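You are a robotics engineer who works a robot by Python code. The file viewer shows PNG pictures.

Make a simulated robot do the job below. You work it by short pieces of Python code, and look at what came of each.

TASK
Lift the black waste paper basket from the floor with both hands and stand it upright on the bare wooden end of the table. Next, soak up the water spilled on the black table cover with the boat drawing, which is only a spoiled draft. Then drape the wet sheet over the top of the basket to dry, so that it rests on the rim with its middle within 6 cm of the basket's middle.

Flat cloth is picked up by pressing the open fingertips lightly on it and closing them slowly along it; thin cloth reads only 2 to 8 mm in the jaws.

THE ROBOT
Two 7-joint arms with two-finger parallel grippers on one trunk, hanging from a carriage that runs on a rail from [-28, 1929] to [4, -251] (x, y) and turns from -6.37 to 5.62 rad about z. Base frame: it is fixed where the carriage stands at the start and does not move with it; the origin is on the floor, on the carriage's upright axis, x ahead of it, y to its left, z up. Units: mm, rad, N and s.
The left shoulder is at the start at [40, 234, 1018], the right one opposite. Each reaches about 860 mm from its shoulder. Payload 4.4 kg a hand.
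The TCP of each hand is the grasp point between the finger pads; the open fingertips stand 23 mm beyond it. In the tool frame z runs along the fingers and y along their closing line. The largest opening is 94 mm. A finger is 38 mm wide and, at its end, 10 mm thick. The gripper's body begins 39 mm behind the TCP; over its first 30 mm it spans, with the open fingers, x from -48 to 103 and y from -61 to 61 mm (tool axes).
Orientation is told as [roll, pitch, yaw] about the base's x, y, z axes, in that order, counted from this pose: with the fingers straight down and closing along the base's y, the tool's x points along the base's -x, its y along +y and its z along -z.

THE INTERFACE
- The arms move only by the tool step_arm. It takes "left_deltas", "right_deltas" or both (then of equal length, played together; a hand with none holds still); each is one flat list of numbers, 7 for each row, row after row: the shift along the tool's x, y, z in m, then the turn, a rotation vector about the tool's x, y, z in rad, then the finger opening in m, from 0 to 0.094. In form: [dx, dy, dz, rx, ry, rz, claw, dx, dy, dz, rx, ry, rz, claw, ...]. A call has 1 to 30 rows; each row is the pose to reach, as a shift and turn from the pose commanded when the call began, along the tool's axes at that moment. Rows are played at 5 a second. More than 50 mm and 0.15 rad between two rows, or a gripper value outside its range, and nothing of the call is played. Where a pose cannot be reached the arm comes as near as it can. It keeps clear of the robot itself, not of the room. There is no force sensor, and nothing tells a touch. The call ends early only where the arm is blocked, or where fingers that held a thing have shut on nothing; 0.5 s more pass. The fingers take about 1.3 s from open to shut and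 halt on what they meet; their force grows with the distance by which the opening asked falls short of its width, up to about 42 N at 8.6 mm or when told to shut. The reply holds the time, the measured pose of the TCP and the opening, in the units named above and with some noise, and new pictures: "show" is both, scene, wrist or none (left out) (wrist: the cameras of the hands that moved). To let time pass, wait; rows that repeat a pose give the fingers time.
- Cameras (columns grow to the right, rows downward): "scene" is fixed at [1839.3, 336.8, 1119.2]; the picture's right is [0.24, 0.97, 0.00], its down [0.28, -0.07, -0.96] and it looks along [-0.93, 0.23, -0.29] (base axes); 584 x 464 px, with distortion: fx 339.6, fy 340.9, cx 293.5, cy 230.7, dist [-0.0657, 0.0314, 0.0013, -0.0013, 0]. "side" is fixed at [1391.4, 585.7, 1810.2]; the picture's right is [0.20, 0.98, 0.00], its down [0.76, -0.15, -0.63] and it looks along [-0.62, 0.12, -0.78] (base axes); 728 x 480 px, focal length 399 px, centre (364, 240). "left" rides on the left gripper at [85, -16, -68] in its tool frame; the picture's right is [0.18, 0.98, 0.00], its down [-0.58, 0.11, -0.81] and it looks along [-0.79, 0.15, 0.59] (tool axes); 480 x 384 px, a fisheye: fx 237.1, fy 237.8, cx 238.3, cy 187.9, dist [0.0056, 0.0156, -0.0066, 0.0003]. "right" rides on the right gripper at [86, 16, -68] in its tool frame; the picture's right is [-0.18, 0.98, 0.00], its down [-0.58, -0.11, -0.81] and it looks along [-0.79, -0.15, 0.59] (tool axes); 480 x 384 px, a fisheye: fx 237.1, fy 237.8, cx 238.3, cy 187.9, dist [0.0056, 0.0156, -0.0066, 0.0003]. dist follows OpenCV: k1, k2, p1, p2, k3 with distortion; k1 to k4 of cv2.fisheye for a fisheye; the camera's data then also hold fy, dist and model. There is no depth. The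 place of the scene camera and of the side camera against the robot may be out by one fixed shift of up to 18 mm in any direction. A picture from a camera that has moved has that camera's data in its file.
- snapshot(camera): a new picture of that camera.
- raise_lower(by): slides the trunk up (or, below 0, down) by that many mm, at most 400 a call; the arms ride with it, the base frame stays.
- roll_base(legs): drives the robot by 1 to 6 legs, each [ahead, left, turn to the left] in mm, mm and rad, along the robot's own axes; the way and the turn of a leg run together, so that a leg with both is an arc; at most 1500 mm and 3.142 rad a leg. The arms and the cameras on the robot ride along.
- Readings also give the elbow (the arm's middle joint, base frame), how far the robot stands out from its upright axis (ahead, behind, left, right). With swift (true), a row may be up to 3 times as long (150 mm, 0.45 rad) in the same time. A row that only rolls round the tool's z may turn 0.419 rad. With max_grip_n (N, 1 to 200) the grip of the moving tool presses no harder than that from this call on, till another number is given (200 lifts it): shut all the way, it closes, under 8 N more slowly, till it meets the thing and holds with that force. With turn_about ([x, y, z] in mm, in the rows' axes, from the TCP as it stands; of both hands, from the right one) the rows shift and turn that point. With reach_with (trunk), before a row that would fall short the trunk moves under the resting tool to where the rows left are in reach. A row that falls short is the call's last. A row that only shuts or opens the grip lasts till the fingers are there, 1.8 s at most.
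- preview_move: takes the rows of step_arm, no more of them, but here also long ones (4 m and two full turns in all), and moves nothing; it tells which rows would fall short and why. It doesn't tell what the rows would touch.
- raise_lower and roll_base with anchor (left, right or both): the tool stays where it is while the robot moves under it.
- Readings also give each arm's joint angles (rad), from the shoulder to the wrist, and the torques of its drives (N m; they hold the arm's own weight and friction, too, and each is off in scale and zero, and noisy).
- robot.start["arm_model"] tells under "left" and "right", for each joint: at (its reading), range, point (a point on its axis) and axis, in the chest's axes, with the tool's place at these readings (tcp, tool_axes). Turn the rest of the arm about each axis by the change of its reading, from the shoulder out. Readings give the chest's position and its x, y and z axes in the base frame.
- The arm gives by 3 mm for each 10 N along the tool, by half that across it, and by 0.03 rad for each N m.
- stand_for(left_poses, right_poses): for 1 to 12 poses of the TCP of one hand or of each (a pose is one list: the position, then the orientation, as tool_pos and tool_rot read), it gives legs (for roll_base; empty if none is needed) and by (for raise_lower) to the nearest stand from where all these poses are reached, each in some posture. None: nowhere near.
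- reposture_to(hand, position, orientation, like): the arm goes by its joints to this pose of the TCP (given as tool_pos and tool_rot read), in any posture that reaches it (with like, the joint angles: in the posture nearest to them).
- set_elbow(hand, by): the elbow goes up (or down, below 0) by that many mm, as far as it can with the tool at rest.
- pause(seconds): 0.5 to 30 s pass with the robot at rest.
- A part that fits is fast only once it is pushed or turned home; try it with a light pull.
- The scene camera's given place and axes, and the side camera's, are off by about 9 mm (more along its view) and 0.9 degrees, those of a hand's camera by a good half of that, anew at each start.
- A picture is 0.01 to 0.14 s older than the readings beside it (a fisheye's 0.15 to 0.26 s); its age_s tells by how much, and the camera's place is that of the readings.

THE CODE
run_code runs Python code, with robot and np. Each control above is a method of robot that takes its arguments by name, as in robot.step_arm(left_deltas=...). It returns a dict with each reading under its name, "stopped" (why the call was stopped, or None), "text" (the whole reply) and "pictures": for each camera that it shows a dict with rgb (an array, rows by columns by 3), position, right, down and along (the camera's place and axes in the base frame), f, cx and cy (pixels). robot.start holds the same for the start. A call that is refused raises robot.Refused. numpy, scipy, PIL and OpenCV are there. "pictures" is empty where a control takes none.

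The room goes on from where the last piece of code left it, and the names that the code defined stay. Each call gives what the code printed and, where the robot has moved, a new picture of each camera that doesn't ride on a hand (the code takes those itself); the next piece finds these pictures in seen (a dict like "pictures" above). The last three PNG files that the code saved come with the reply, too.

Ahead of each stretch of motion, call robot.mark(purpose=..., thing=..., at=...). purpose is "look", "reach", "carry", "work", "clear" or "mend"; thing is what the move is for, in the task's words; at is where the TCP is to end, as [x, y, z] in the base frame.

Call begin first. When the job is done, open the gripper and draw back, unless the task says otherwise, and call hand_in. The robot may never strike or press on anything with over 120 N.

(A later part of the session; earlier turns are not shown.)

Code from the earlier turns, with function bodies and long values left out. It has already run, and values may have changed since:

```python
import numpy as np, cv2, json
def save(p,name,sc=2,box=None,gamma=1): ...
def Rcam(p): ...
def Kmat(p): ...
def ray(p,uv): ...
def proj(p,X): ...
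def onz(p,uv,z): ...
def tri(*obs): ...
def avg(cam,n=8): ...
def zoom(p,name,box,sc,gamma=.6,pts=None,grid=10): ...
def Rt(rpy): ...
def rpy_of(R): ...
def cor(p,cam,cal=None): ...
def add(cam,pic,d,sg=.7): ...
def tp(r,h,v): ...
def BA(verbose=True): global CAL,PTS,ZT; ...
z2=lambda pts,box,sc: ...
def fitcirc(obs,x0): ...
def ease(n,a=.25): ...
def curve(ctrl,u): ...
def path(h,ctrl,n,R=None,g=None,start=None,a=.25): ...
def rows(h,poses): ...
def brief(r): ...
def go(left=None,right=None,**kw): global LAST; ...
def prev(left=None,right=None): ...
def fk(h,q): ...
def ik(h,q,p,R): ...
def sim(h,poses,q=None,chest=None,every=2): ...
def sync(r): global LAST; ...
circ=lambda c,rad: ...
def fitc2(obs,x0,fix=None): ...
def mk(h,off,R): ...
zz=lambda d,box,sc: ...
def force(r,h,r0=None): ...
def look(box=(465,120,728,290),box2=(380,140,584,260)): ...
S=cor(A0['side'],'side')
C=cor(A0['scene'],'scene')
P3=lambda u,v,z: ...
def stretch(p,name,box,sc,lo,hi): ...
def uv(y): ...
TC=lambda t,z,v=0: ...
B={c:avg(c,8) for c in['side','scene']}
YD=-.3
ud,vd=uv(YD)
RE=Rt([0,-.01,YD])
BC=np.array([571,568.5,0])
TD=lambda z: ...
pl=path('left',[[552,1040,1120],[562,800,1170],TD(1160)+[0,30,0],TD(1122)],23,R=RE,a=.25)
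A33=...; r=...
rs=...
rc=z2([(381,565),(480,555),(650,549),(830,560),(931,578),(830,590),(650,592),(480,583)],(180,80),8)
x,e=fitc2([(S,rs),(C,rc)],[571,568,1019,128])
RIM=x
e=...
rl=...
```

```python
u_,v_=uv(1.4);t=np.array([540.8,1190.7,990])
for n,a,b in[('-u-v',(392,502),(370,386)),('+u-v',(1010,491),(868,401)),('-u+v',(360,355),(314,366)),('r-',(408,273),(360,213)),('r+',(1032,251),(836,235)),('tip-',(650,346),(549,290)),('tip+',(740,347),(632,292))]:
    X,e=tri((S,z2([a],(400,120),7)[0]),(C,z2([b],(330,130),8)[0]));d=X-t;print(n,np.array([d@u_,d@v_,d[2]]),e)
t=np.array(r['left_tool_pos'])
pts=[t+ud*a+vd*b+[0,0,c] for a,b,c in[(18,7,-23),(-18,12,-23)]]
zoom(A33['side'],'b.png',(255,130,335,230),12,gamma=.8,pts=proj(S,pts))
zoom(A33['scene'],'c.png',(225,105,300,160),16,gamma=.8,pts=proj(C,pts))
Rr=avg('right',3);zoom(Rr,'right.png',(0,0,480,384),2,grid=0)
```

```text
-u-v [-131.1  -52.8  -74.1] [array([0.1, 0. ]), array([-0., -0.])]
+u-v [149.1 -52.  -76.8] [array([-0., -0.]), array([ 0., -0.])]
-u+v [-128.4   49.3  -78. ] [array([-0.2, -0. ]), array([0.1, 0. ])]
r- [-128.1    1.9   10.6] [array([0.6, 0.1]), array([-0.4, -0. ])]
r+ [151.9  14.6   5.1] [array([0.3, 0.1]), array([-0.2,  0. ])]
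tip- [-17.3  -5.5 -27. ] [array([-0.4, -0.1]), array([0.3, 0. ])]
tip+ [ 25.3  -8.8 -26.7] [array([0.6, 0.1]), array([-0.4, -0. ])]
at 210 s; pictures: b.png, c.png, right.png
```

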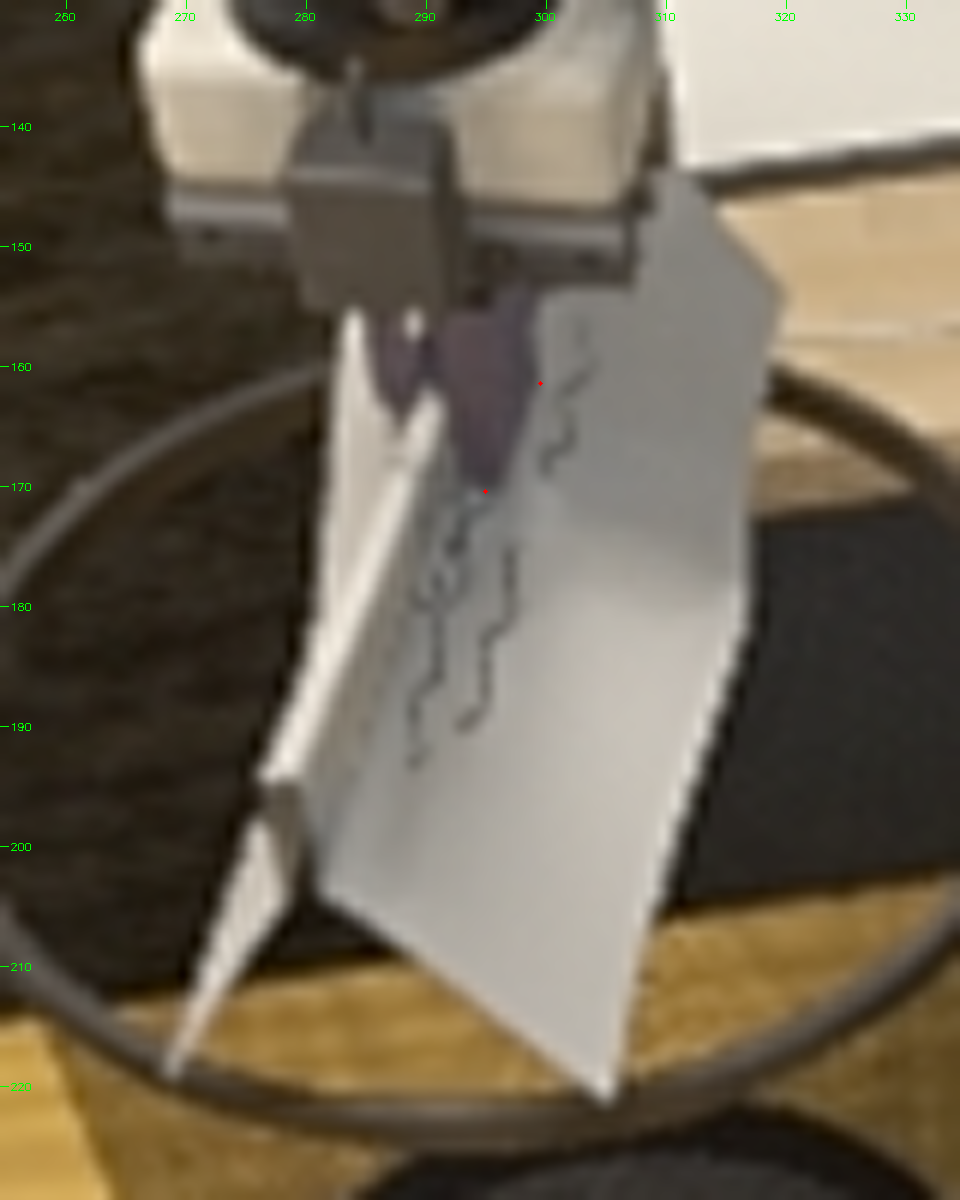

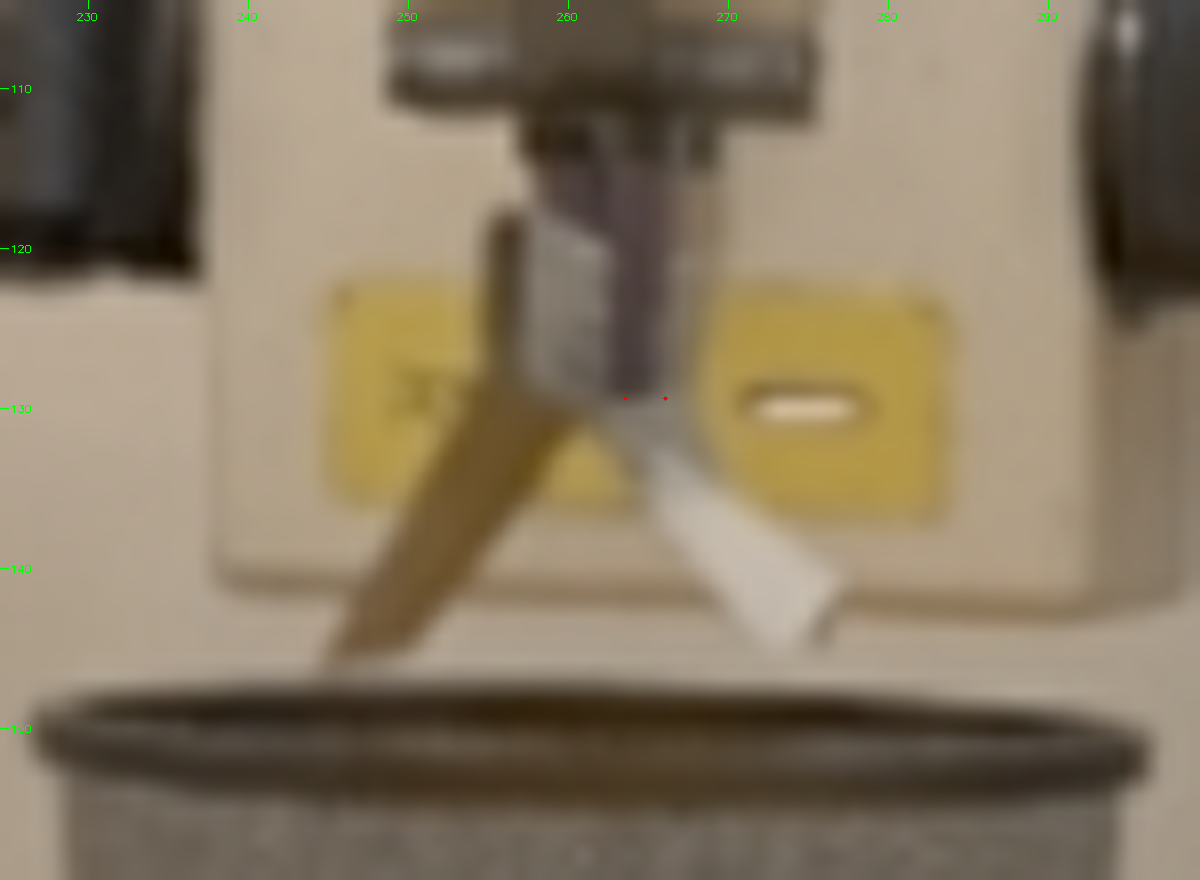

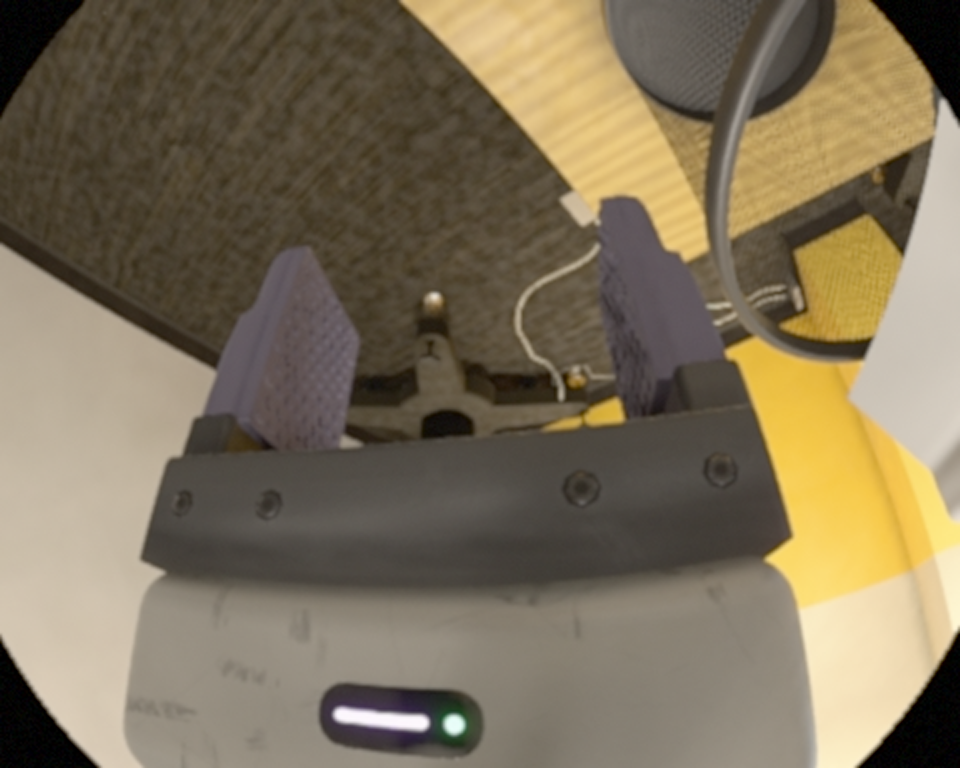

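```python
TD=lambda z:BC-9*ud-2.5*vd+[0,0,z]
r=go(path('left',[TD(1066)],9,a=.3))
A34=look((230,110,370,250),(205,100,320,190))
```

```text
t 211.6 stopped None base [-8.8, 708.1, -0.499] chest [-10.5, 711.7, 1187.6]
left [563.2, 570.1, 1066.1] [-0.006, -0.013, -0.296] gap 1.9 cmd [ 561.7  568.8 1066. ] elbow [513.3, 893.6, 1193.0] 
   q [1.585, 0.562, -1.477, 1.583, 1.574, -1.665, 1.222] tau [23.2, -0.4, 9.26, 0.59, -0.01, 0.05, 0.02]
right [463.1, 380.8, 1095.5] [0.007, -0.008, -0.504] gap 70.3 cmd [ 462.8  381.  1095.4] elbow [174.3, 224.7, 1244.6] 
   q [1.74, 0.37, -1.63, 1.468, 1.723, -1.58, 1.101] tau [27.61, 1.59, 9.32, -0.1, 0.52, 0.19, -0.1]
at 212 s; pictures: scene, side, left.png, b.png, c.png
```

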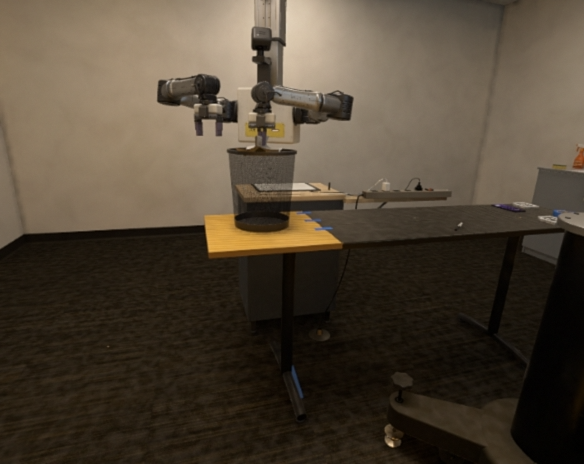

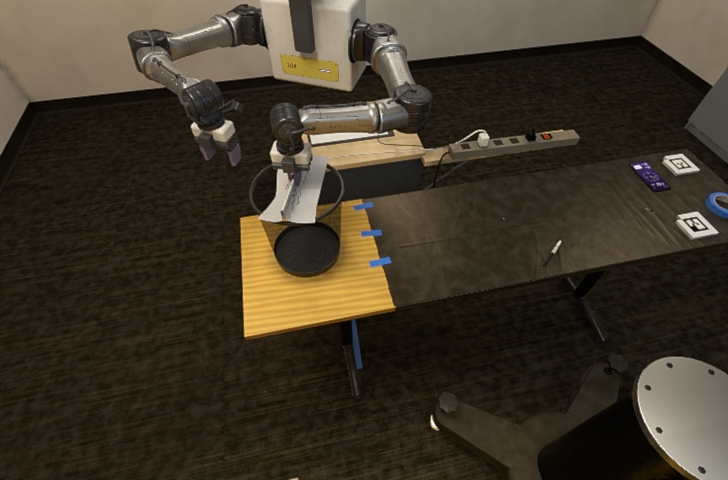

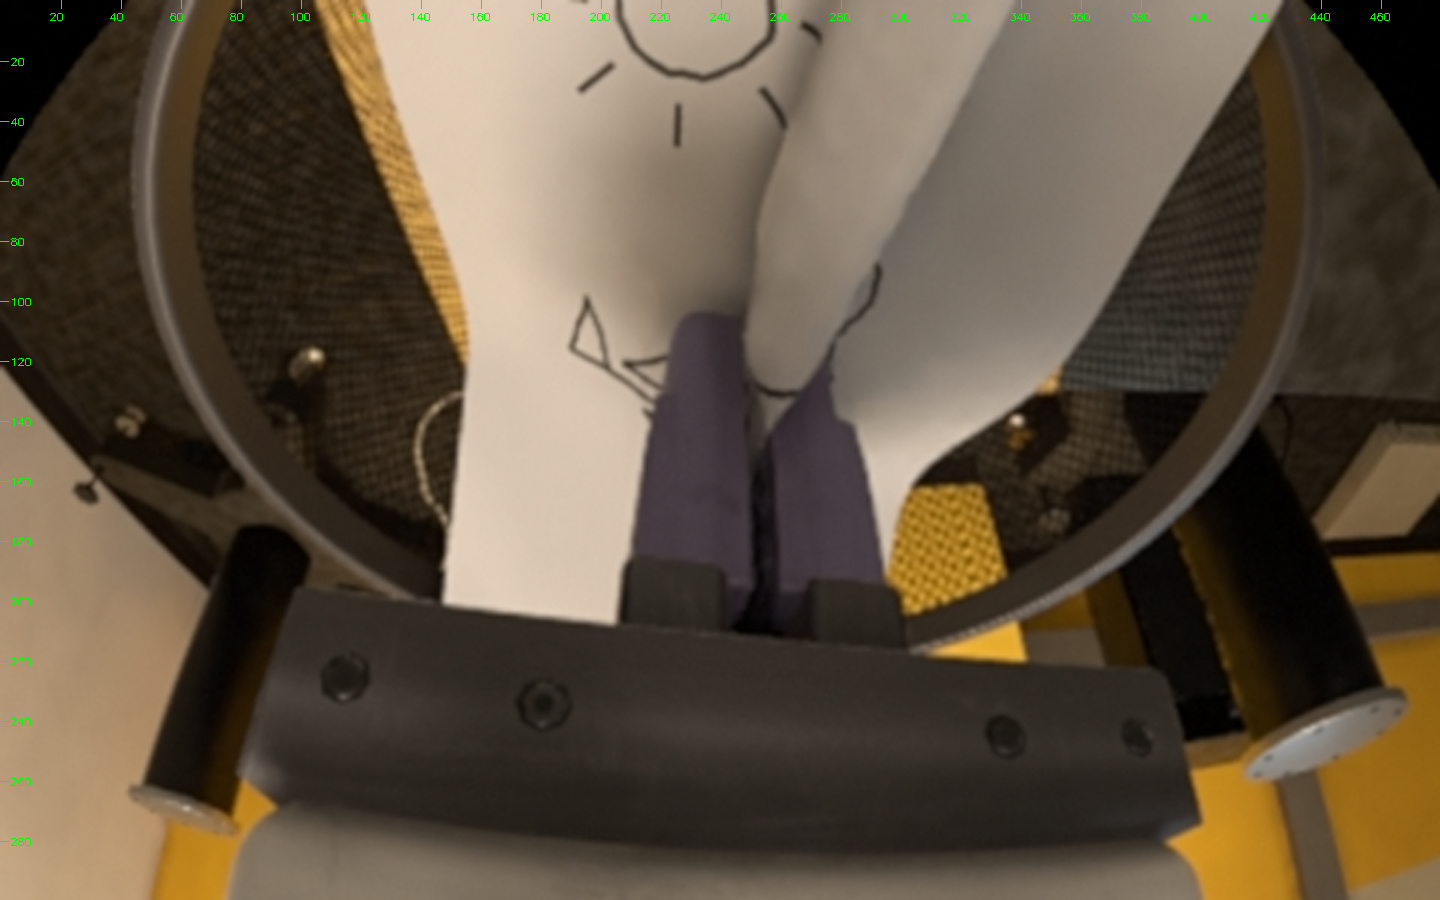

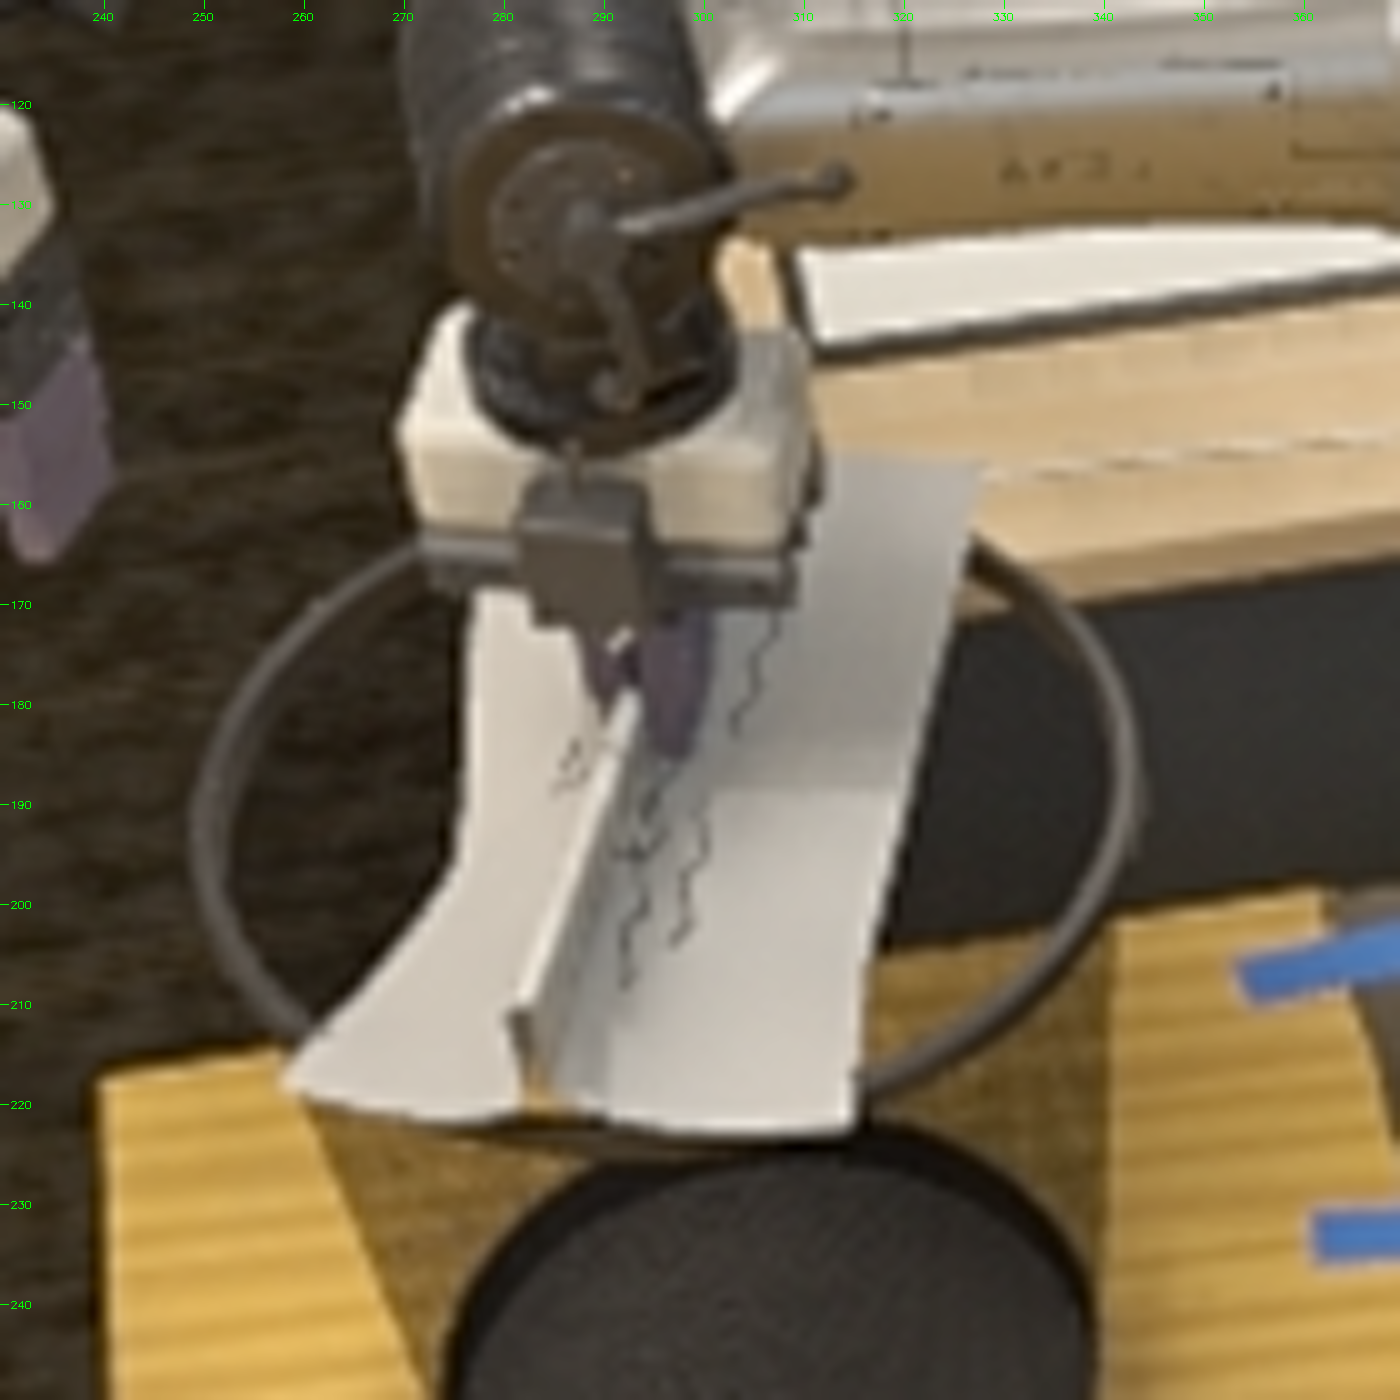

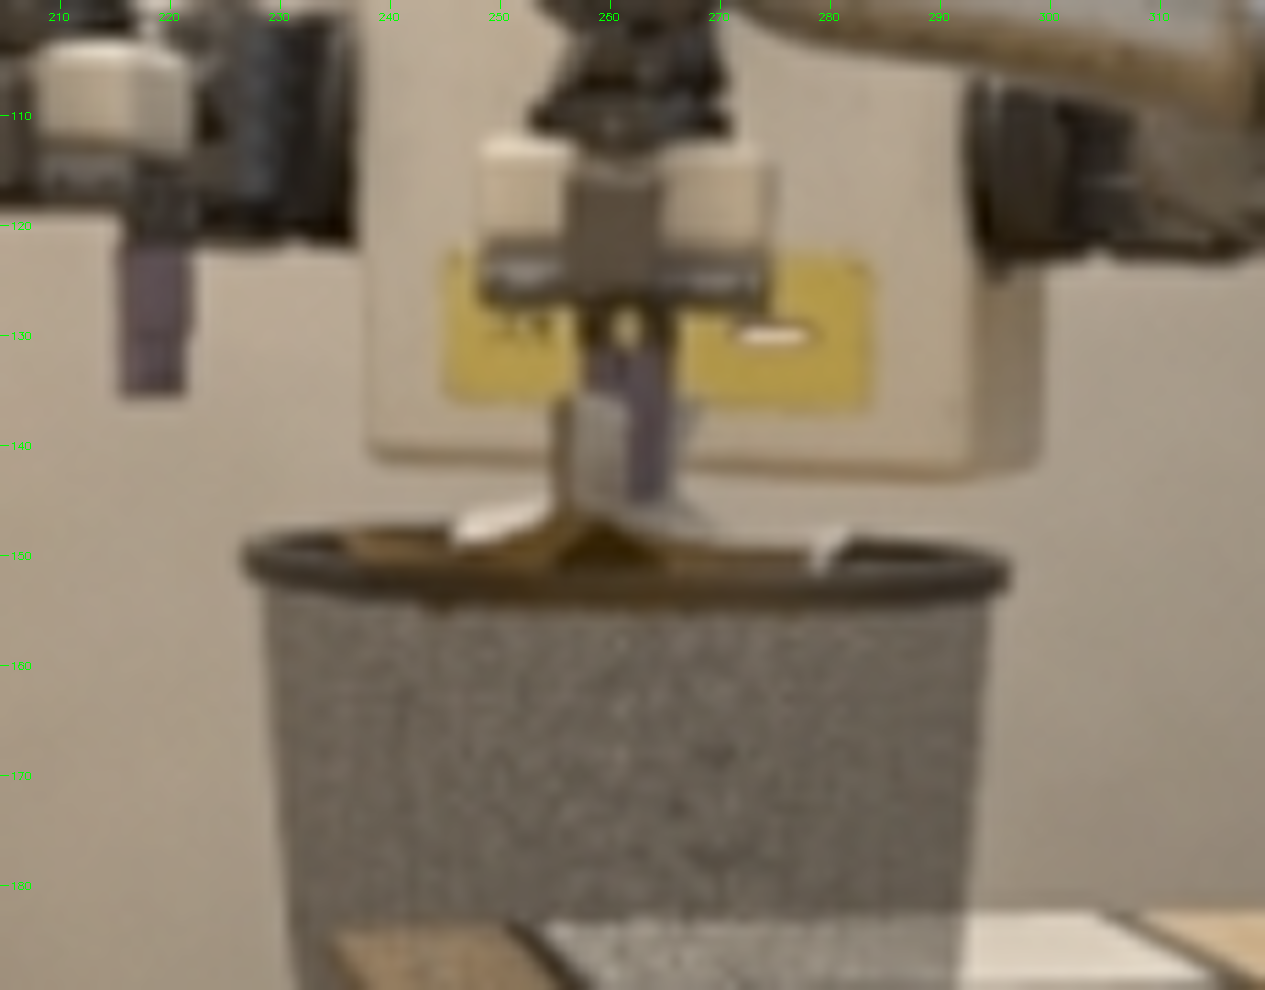

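```python
robot.mark(purpose='clear',thing='wet sheet',at=[float(v) for v in TD(1060)])
r=go([[TD(1063),RE,0],[TD(1060),RE,0],[TD(1060),RE,13],[TD(1060),RE,26]])
A35=look((230,110,370,250),(205,100,320,190))
```

```text
t 213.3 stopped None base [-8.8, 708.1, -0.499] chest [-10.5, 711.7, 1187.6]
left [561.1, 568.4, 1060.2] [-0.006, -0.013, -0.296] gap 25.8 cmd [ 561.7  568.8 1060. ] elbow [514.5, 893.3, 1191.2] 
   q [1.574, 0.564, -1.48, 1.585, 1.566, -1.656, 1.222] tau [23.1, -0.18, 9.39, 0.44, -0.07, 0.03, -0.03]
right [463.1, 380.8, 1095.5] [0.007, -0.008, -0.504] gap 70.3 cmd [ 462.8  381.  1095.4] elbow [174.3, 224.7, 1244.6] 
   q [1.74, 0.37, -1.63, 1.468, 1.723, -1.58, 1.101] tau [27.57, 1.32, 8.82, -0.12, 0.55, 0.17, -0.11]
at 213 s; pictures: scene, side, left.png, b.png, c.png
```

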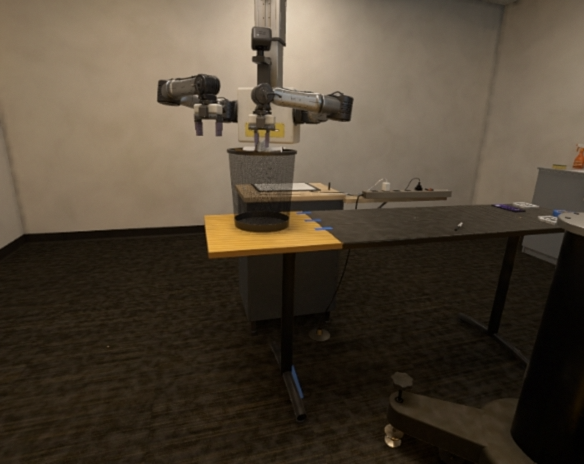

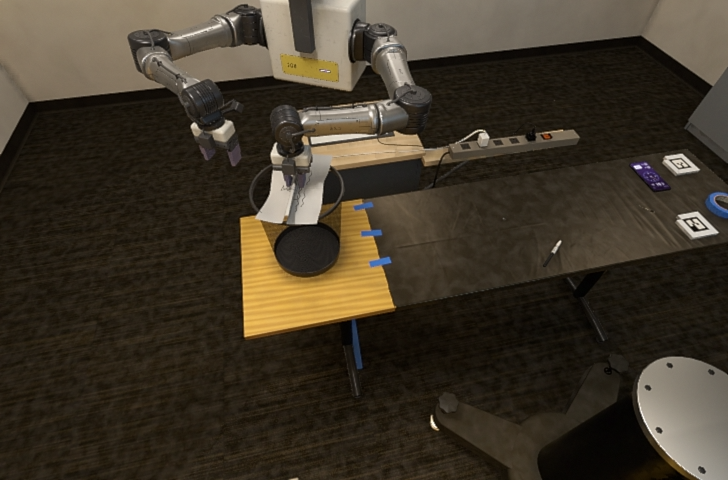

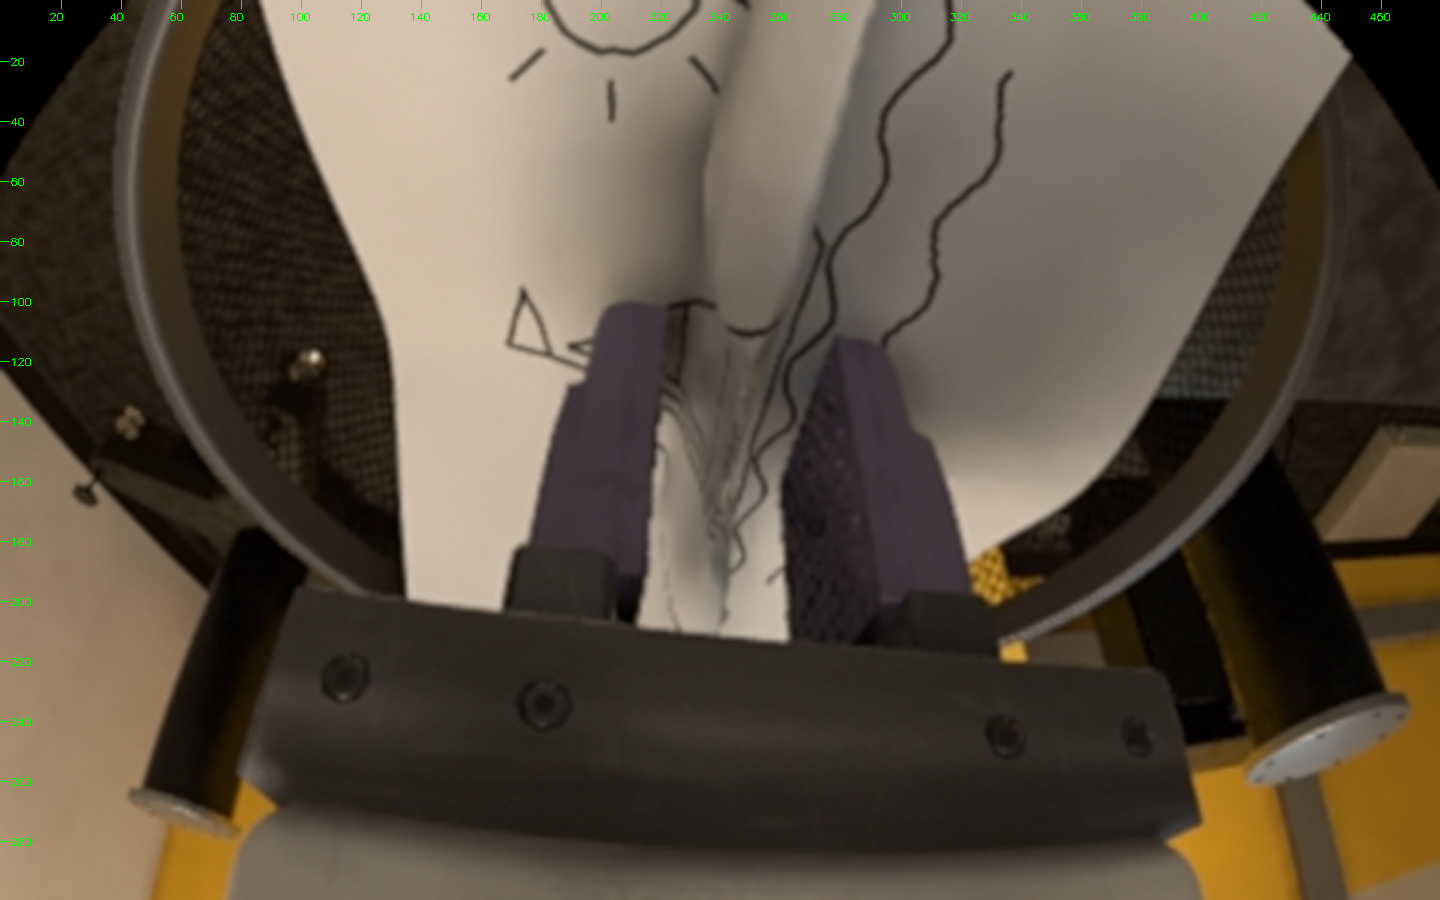

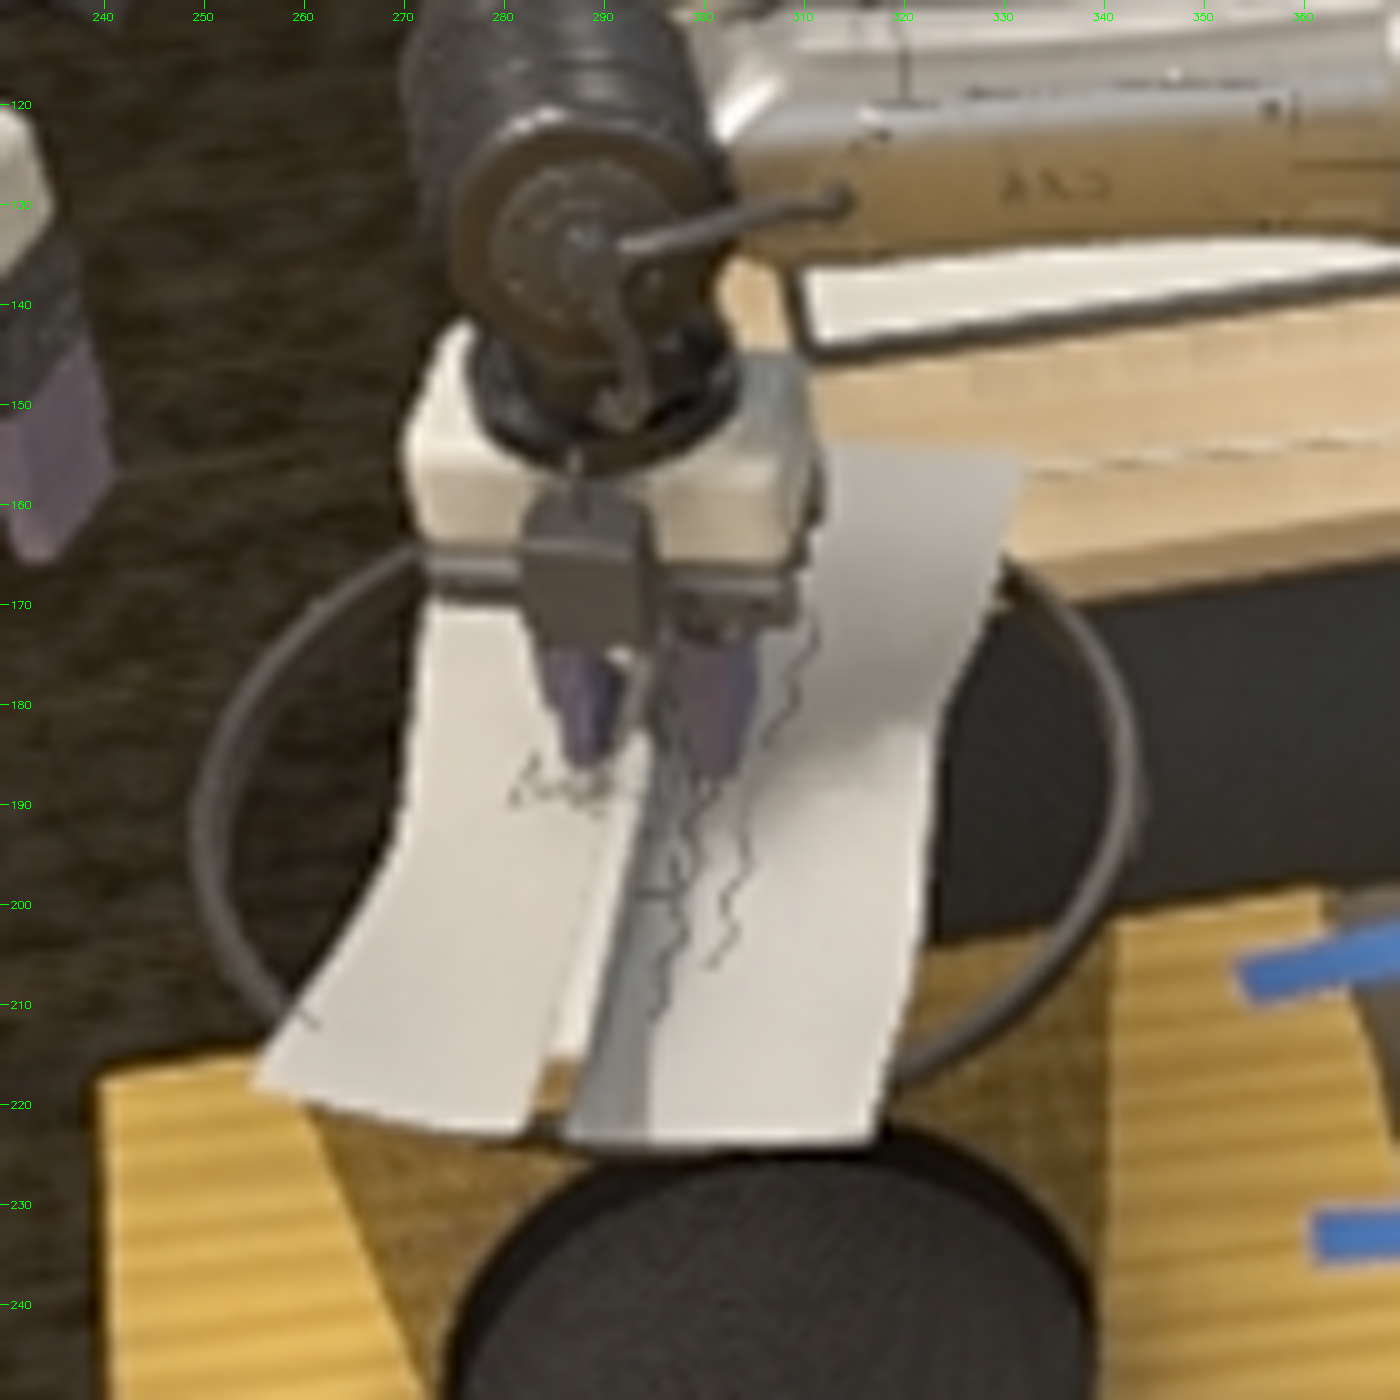

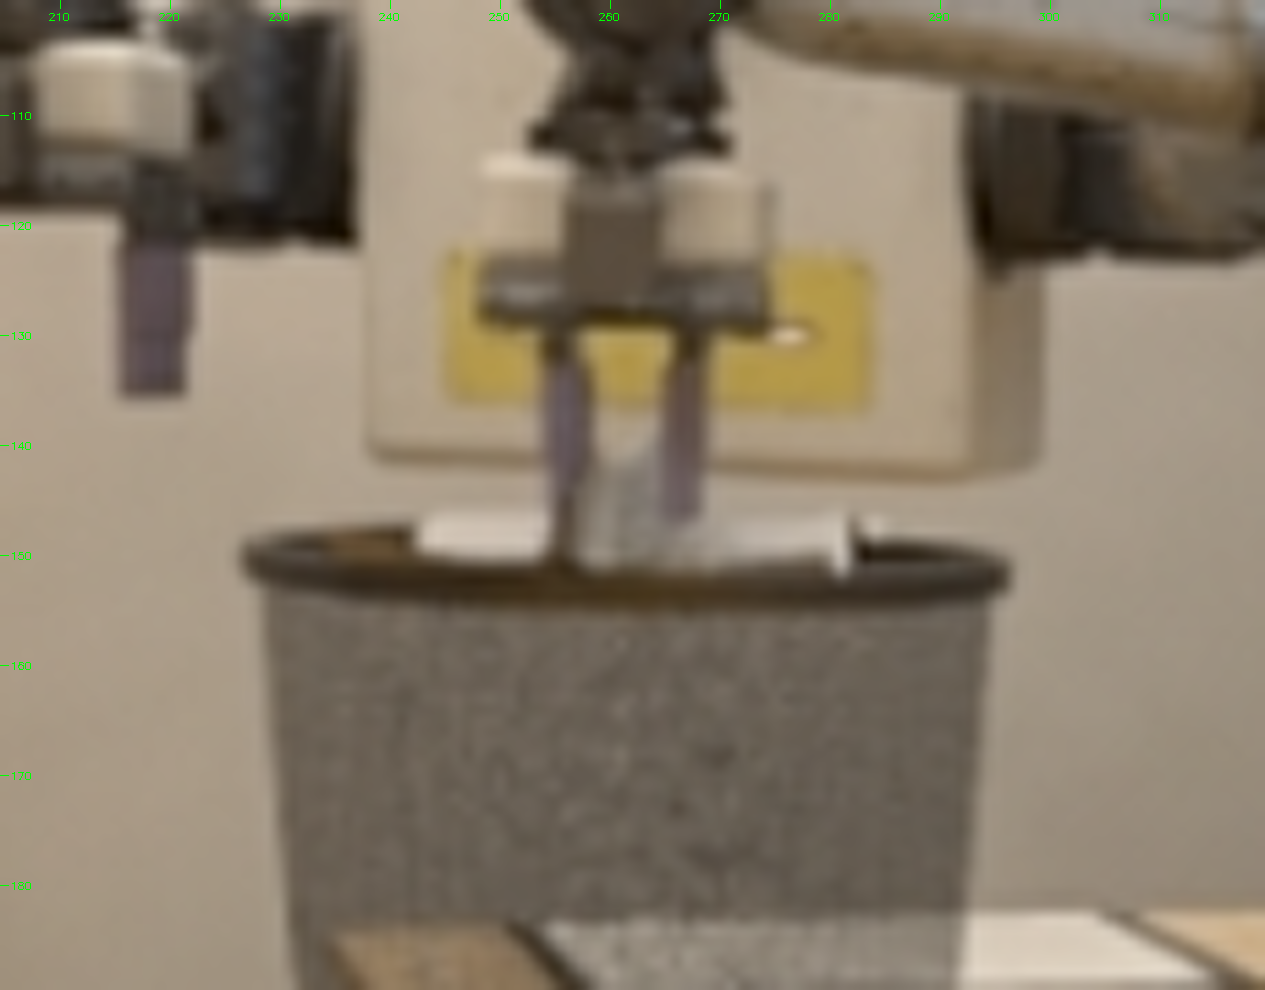

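```python
robot.mark(purpose='clear',thing='wet sheet',at=[540,800,1160])
pl=path('left',[TD(1150),TD(1160)+[0,40,0],[540,800,1160]],12,g=90,a=.3)
for i,p in enumerate(pl): p[2]=min(90,26+16*(i+1))
pr=path('right',[[425,310,1140]],12,a=.3)
x=prev(pl,pr)
if 'every row' in x['text']:
    r=go(pl,pr)
    A36=look((230,130,370,290),(205,120,320,240))
    r=robot.pause(seconds=5);LAST=r
    A37=look((230,130,370,290),(205,120,320,240))
    print(np.abs(A36['side']['rgb']-A37['side']['rgb'])[150:230,245:345].mean())
    B={c:avg(c,6) for c in['side','scene']}
    zoom(B['side'],'left.png',(360,120,728,310),4,gamma=.6,grid=0)
```

```text
every row is in reach
t 216.1 stopped None base [-8.8, 708.1, -0.499] chest [-10.5, 711.7, 1187.1]
left [539.5, 800.5, 1159.6] [-0.006, -0.013, -0.299] gap 90.5 cmd [ 540.  800. 1160.] elbow [450.4, 1099.5, 1221.3] 
   q [1.723, 1.143, -1.356, 1.995, 1.772, -1.854, 1.087] tau [14.56, -1.31, 8.85, -0.55, 0.08, -0.09, -0.01]
right [425.4, 309.9, 1139.0] [0.007, -0.008, -0.502] gap 70.3 cmd [ 425.  310. 1140.] elbow [125.1, 185.7, 1260.6] 
   q [1.794, 0.538, -1.587, 1.518, 1.754, -1.669, 0.997] tau [26.45, -0.16, 9.05, -0.37, 0.47, 0.09, -0.12]
0.5865416666666666
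at 221 s; pictures: scene, side, b.png, c.png, left.png
```

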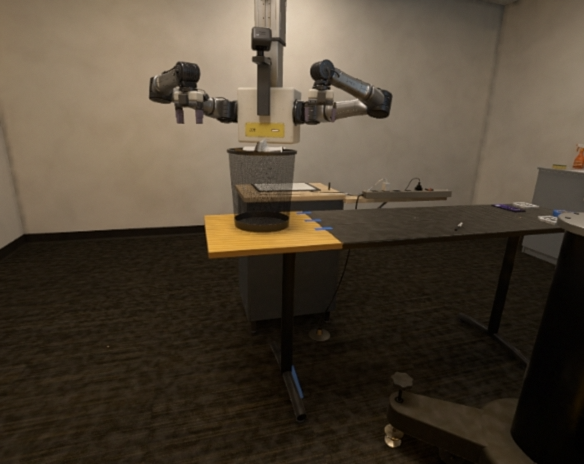

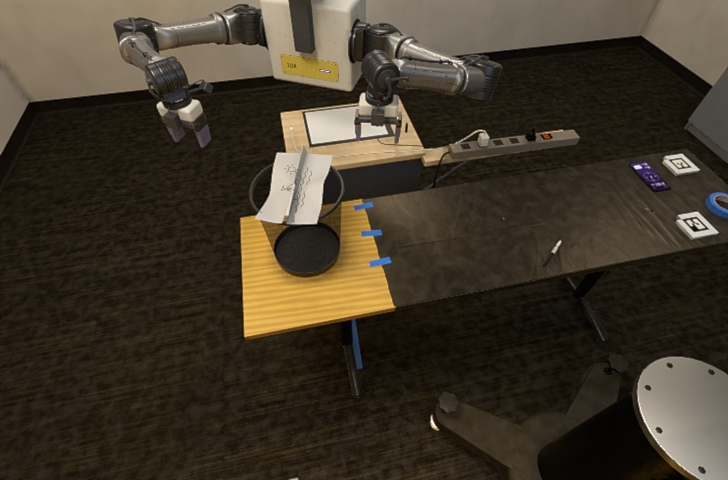

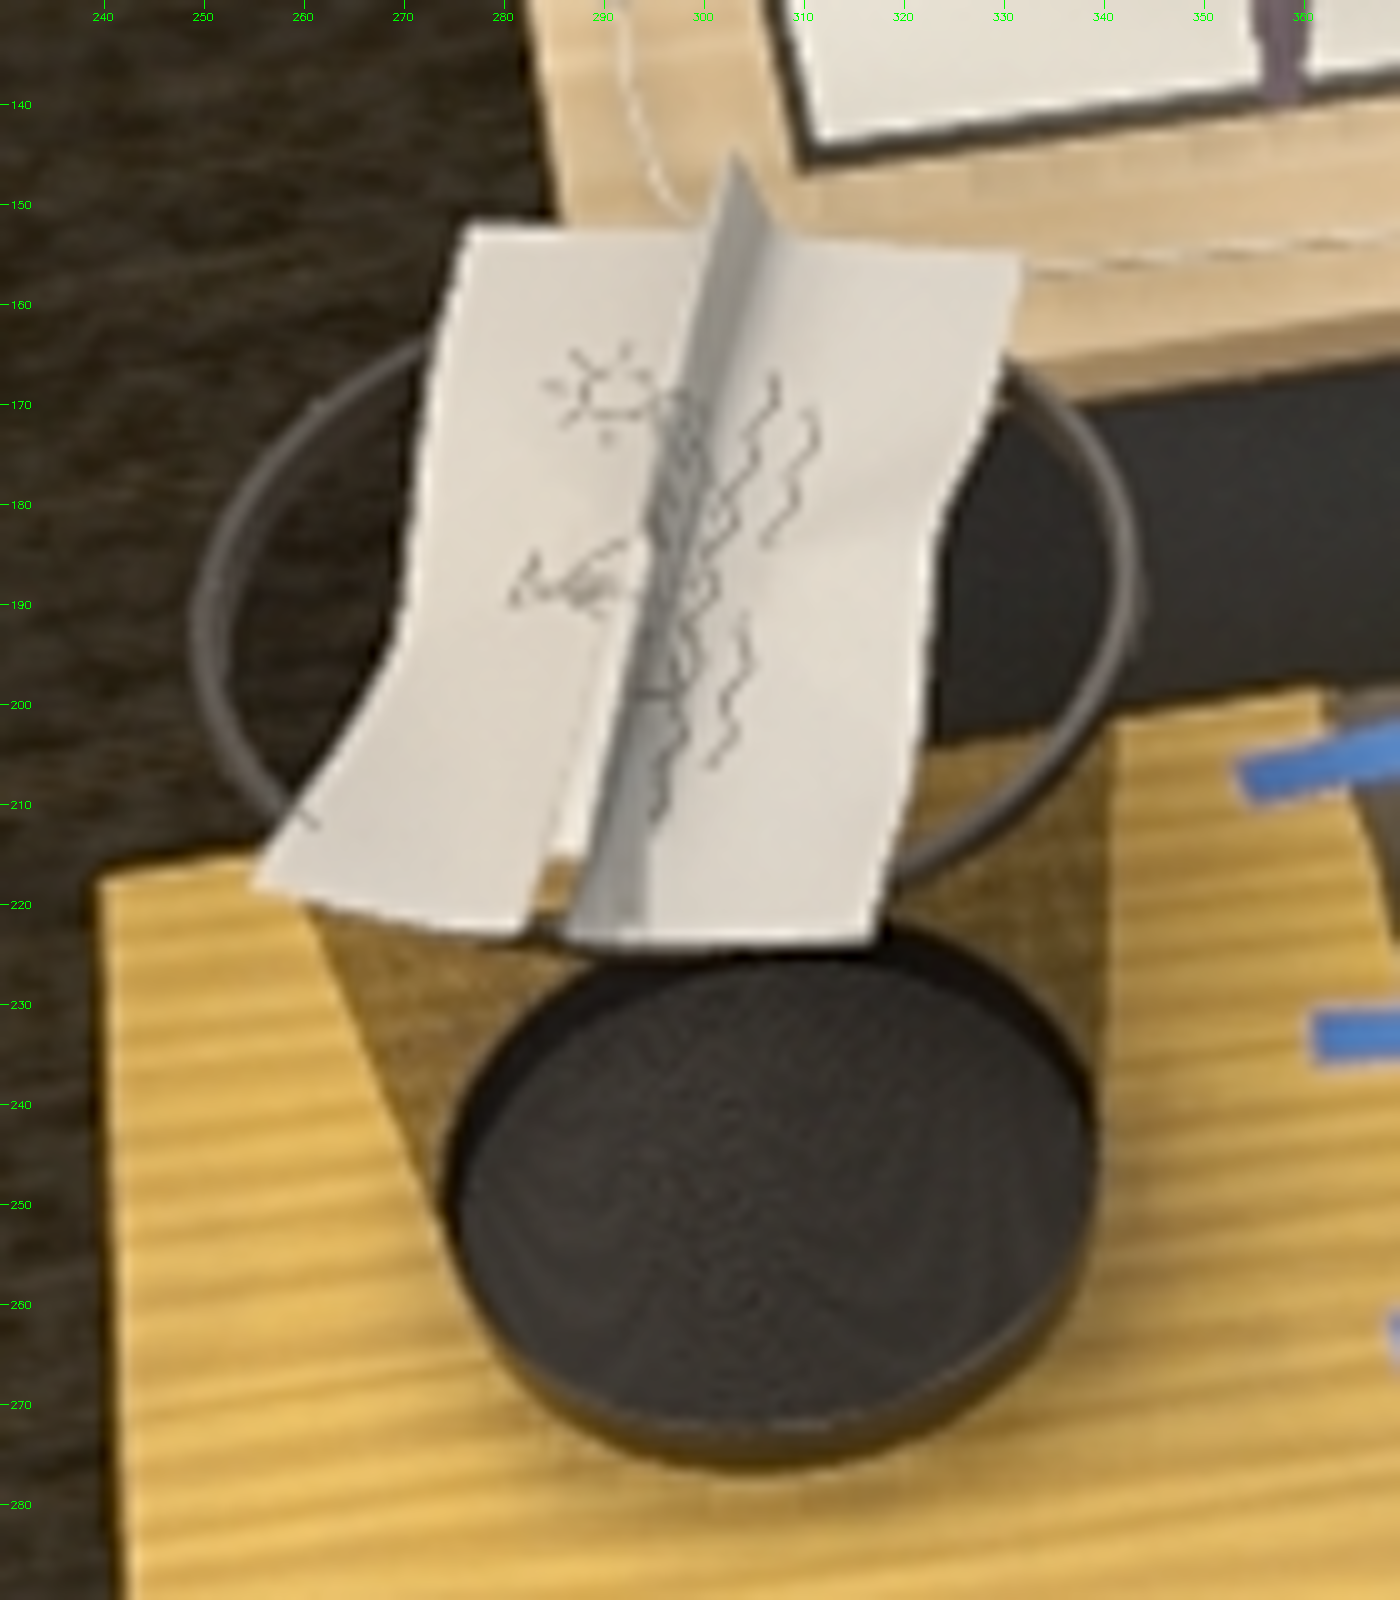

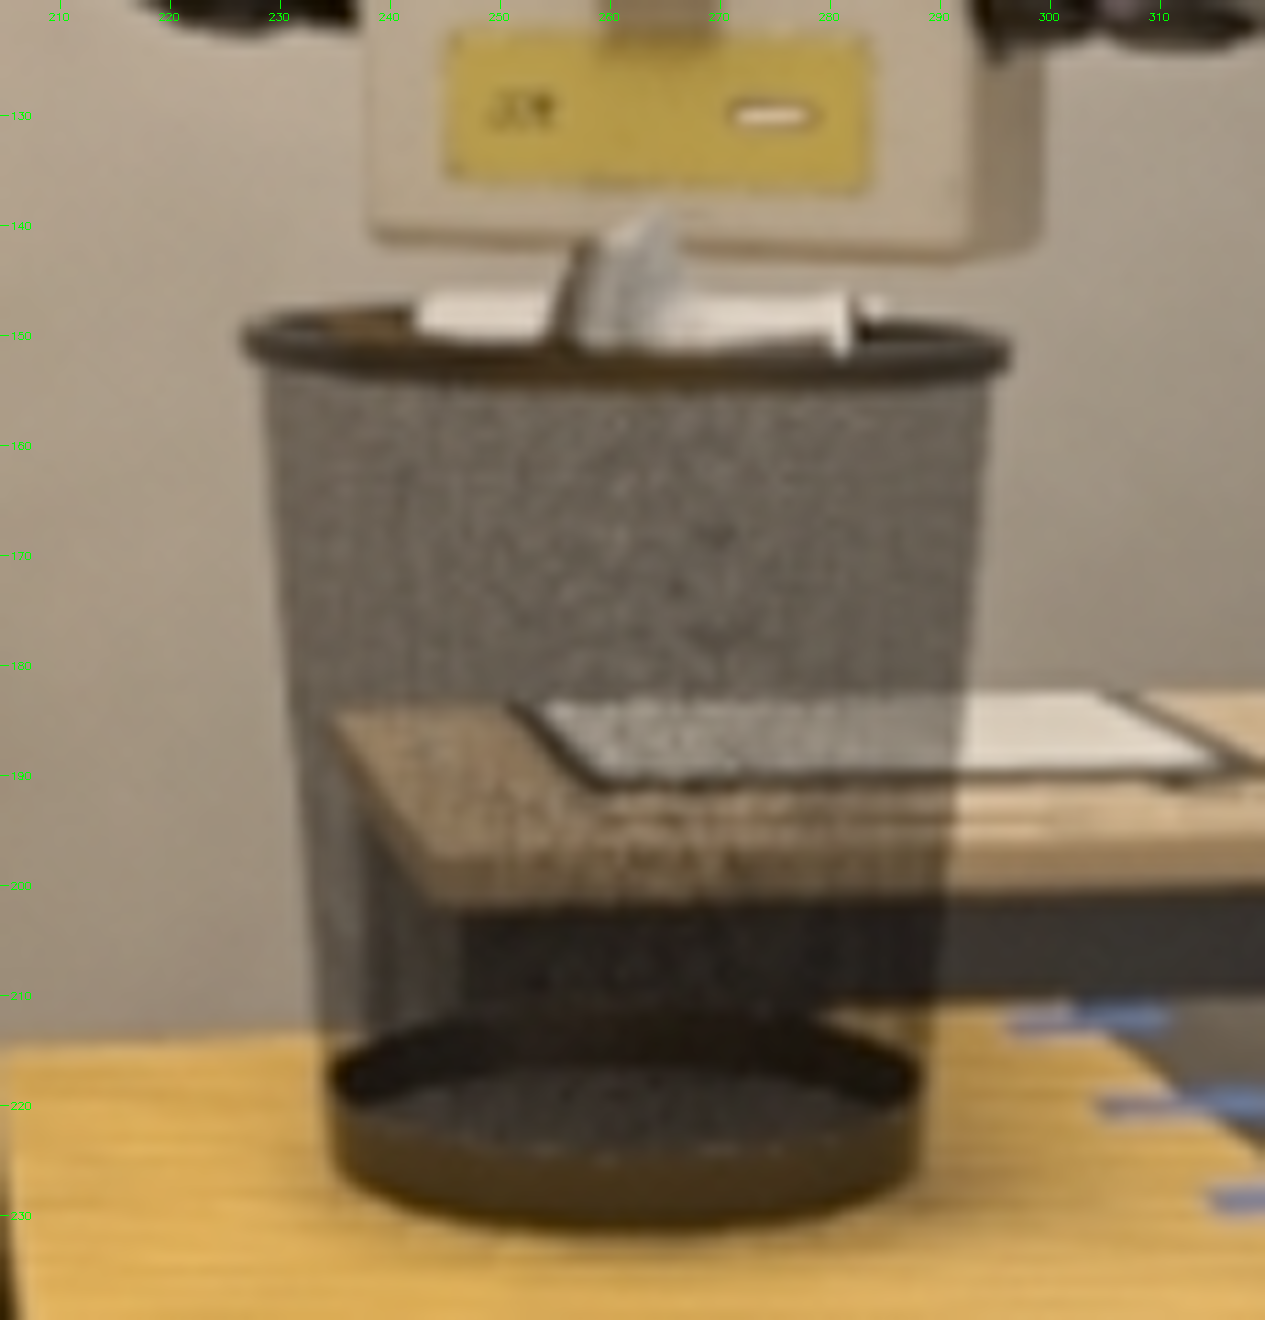

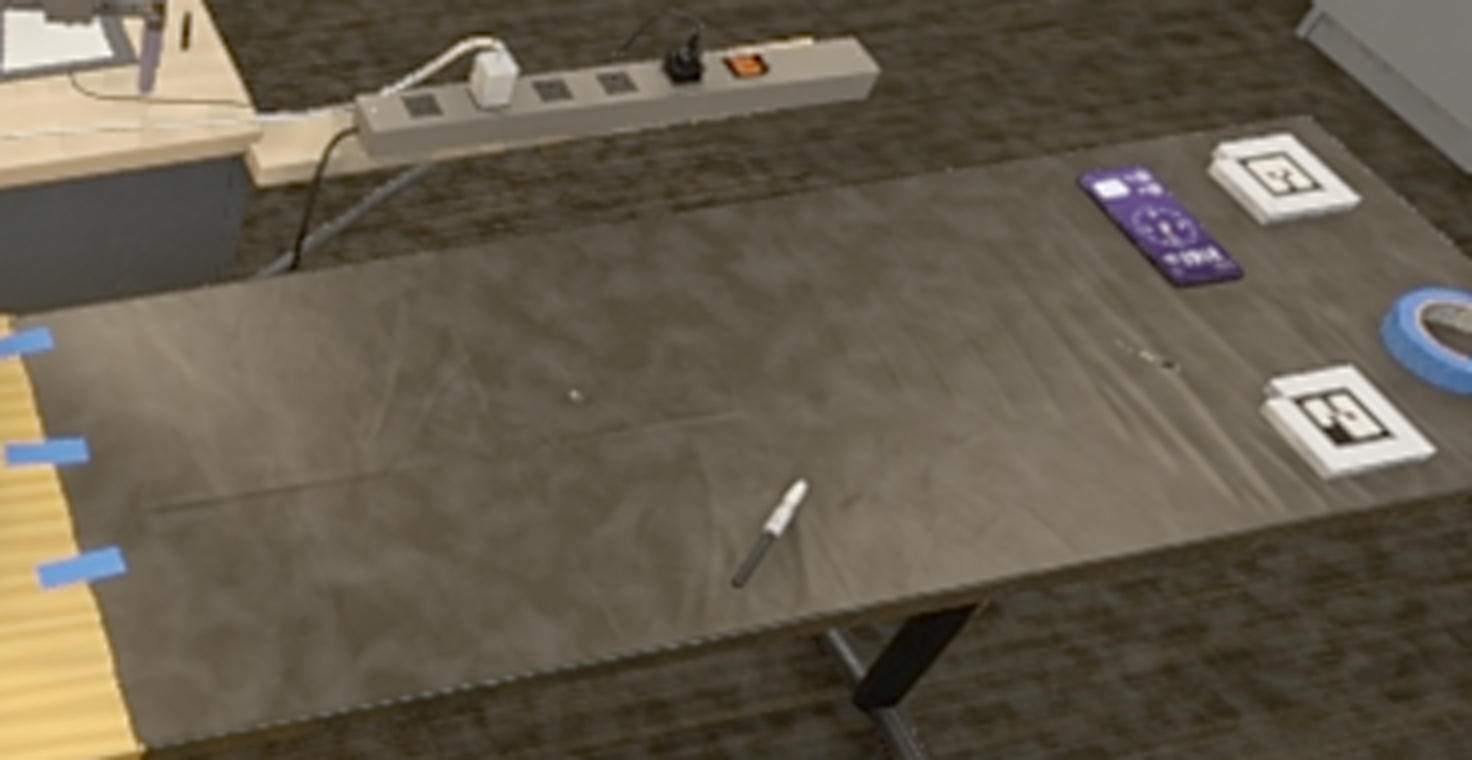

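```python
X=onz(S,z2([(466,224),(1023,260),(875,943),(249,882)],(230,130),10),1034)
print(X,X.mean(0),RIM,np.linalg.norm(X.mean(0)[:2]-RIM[:2]))
```

```text
[[ 415.3  524.8 1034. ]
 [ 465.   684.4 1034. ]
 [ 720.2  607.2 1034. ]
 [ 667.3  452.6 1034. ]] [ 566.9  567.2 1034. ] [ 569.7  568.9 1022.   127.2] 3.245888264751541
at 221 s; pictures: none, as the robot has not moved
```

Request:
hand_in()

```text
Handed in.
```

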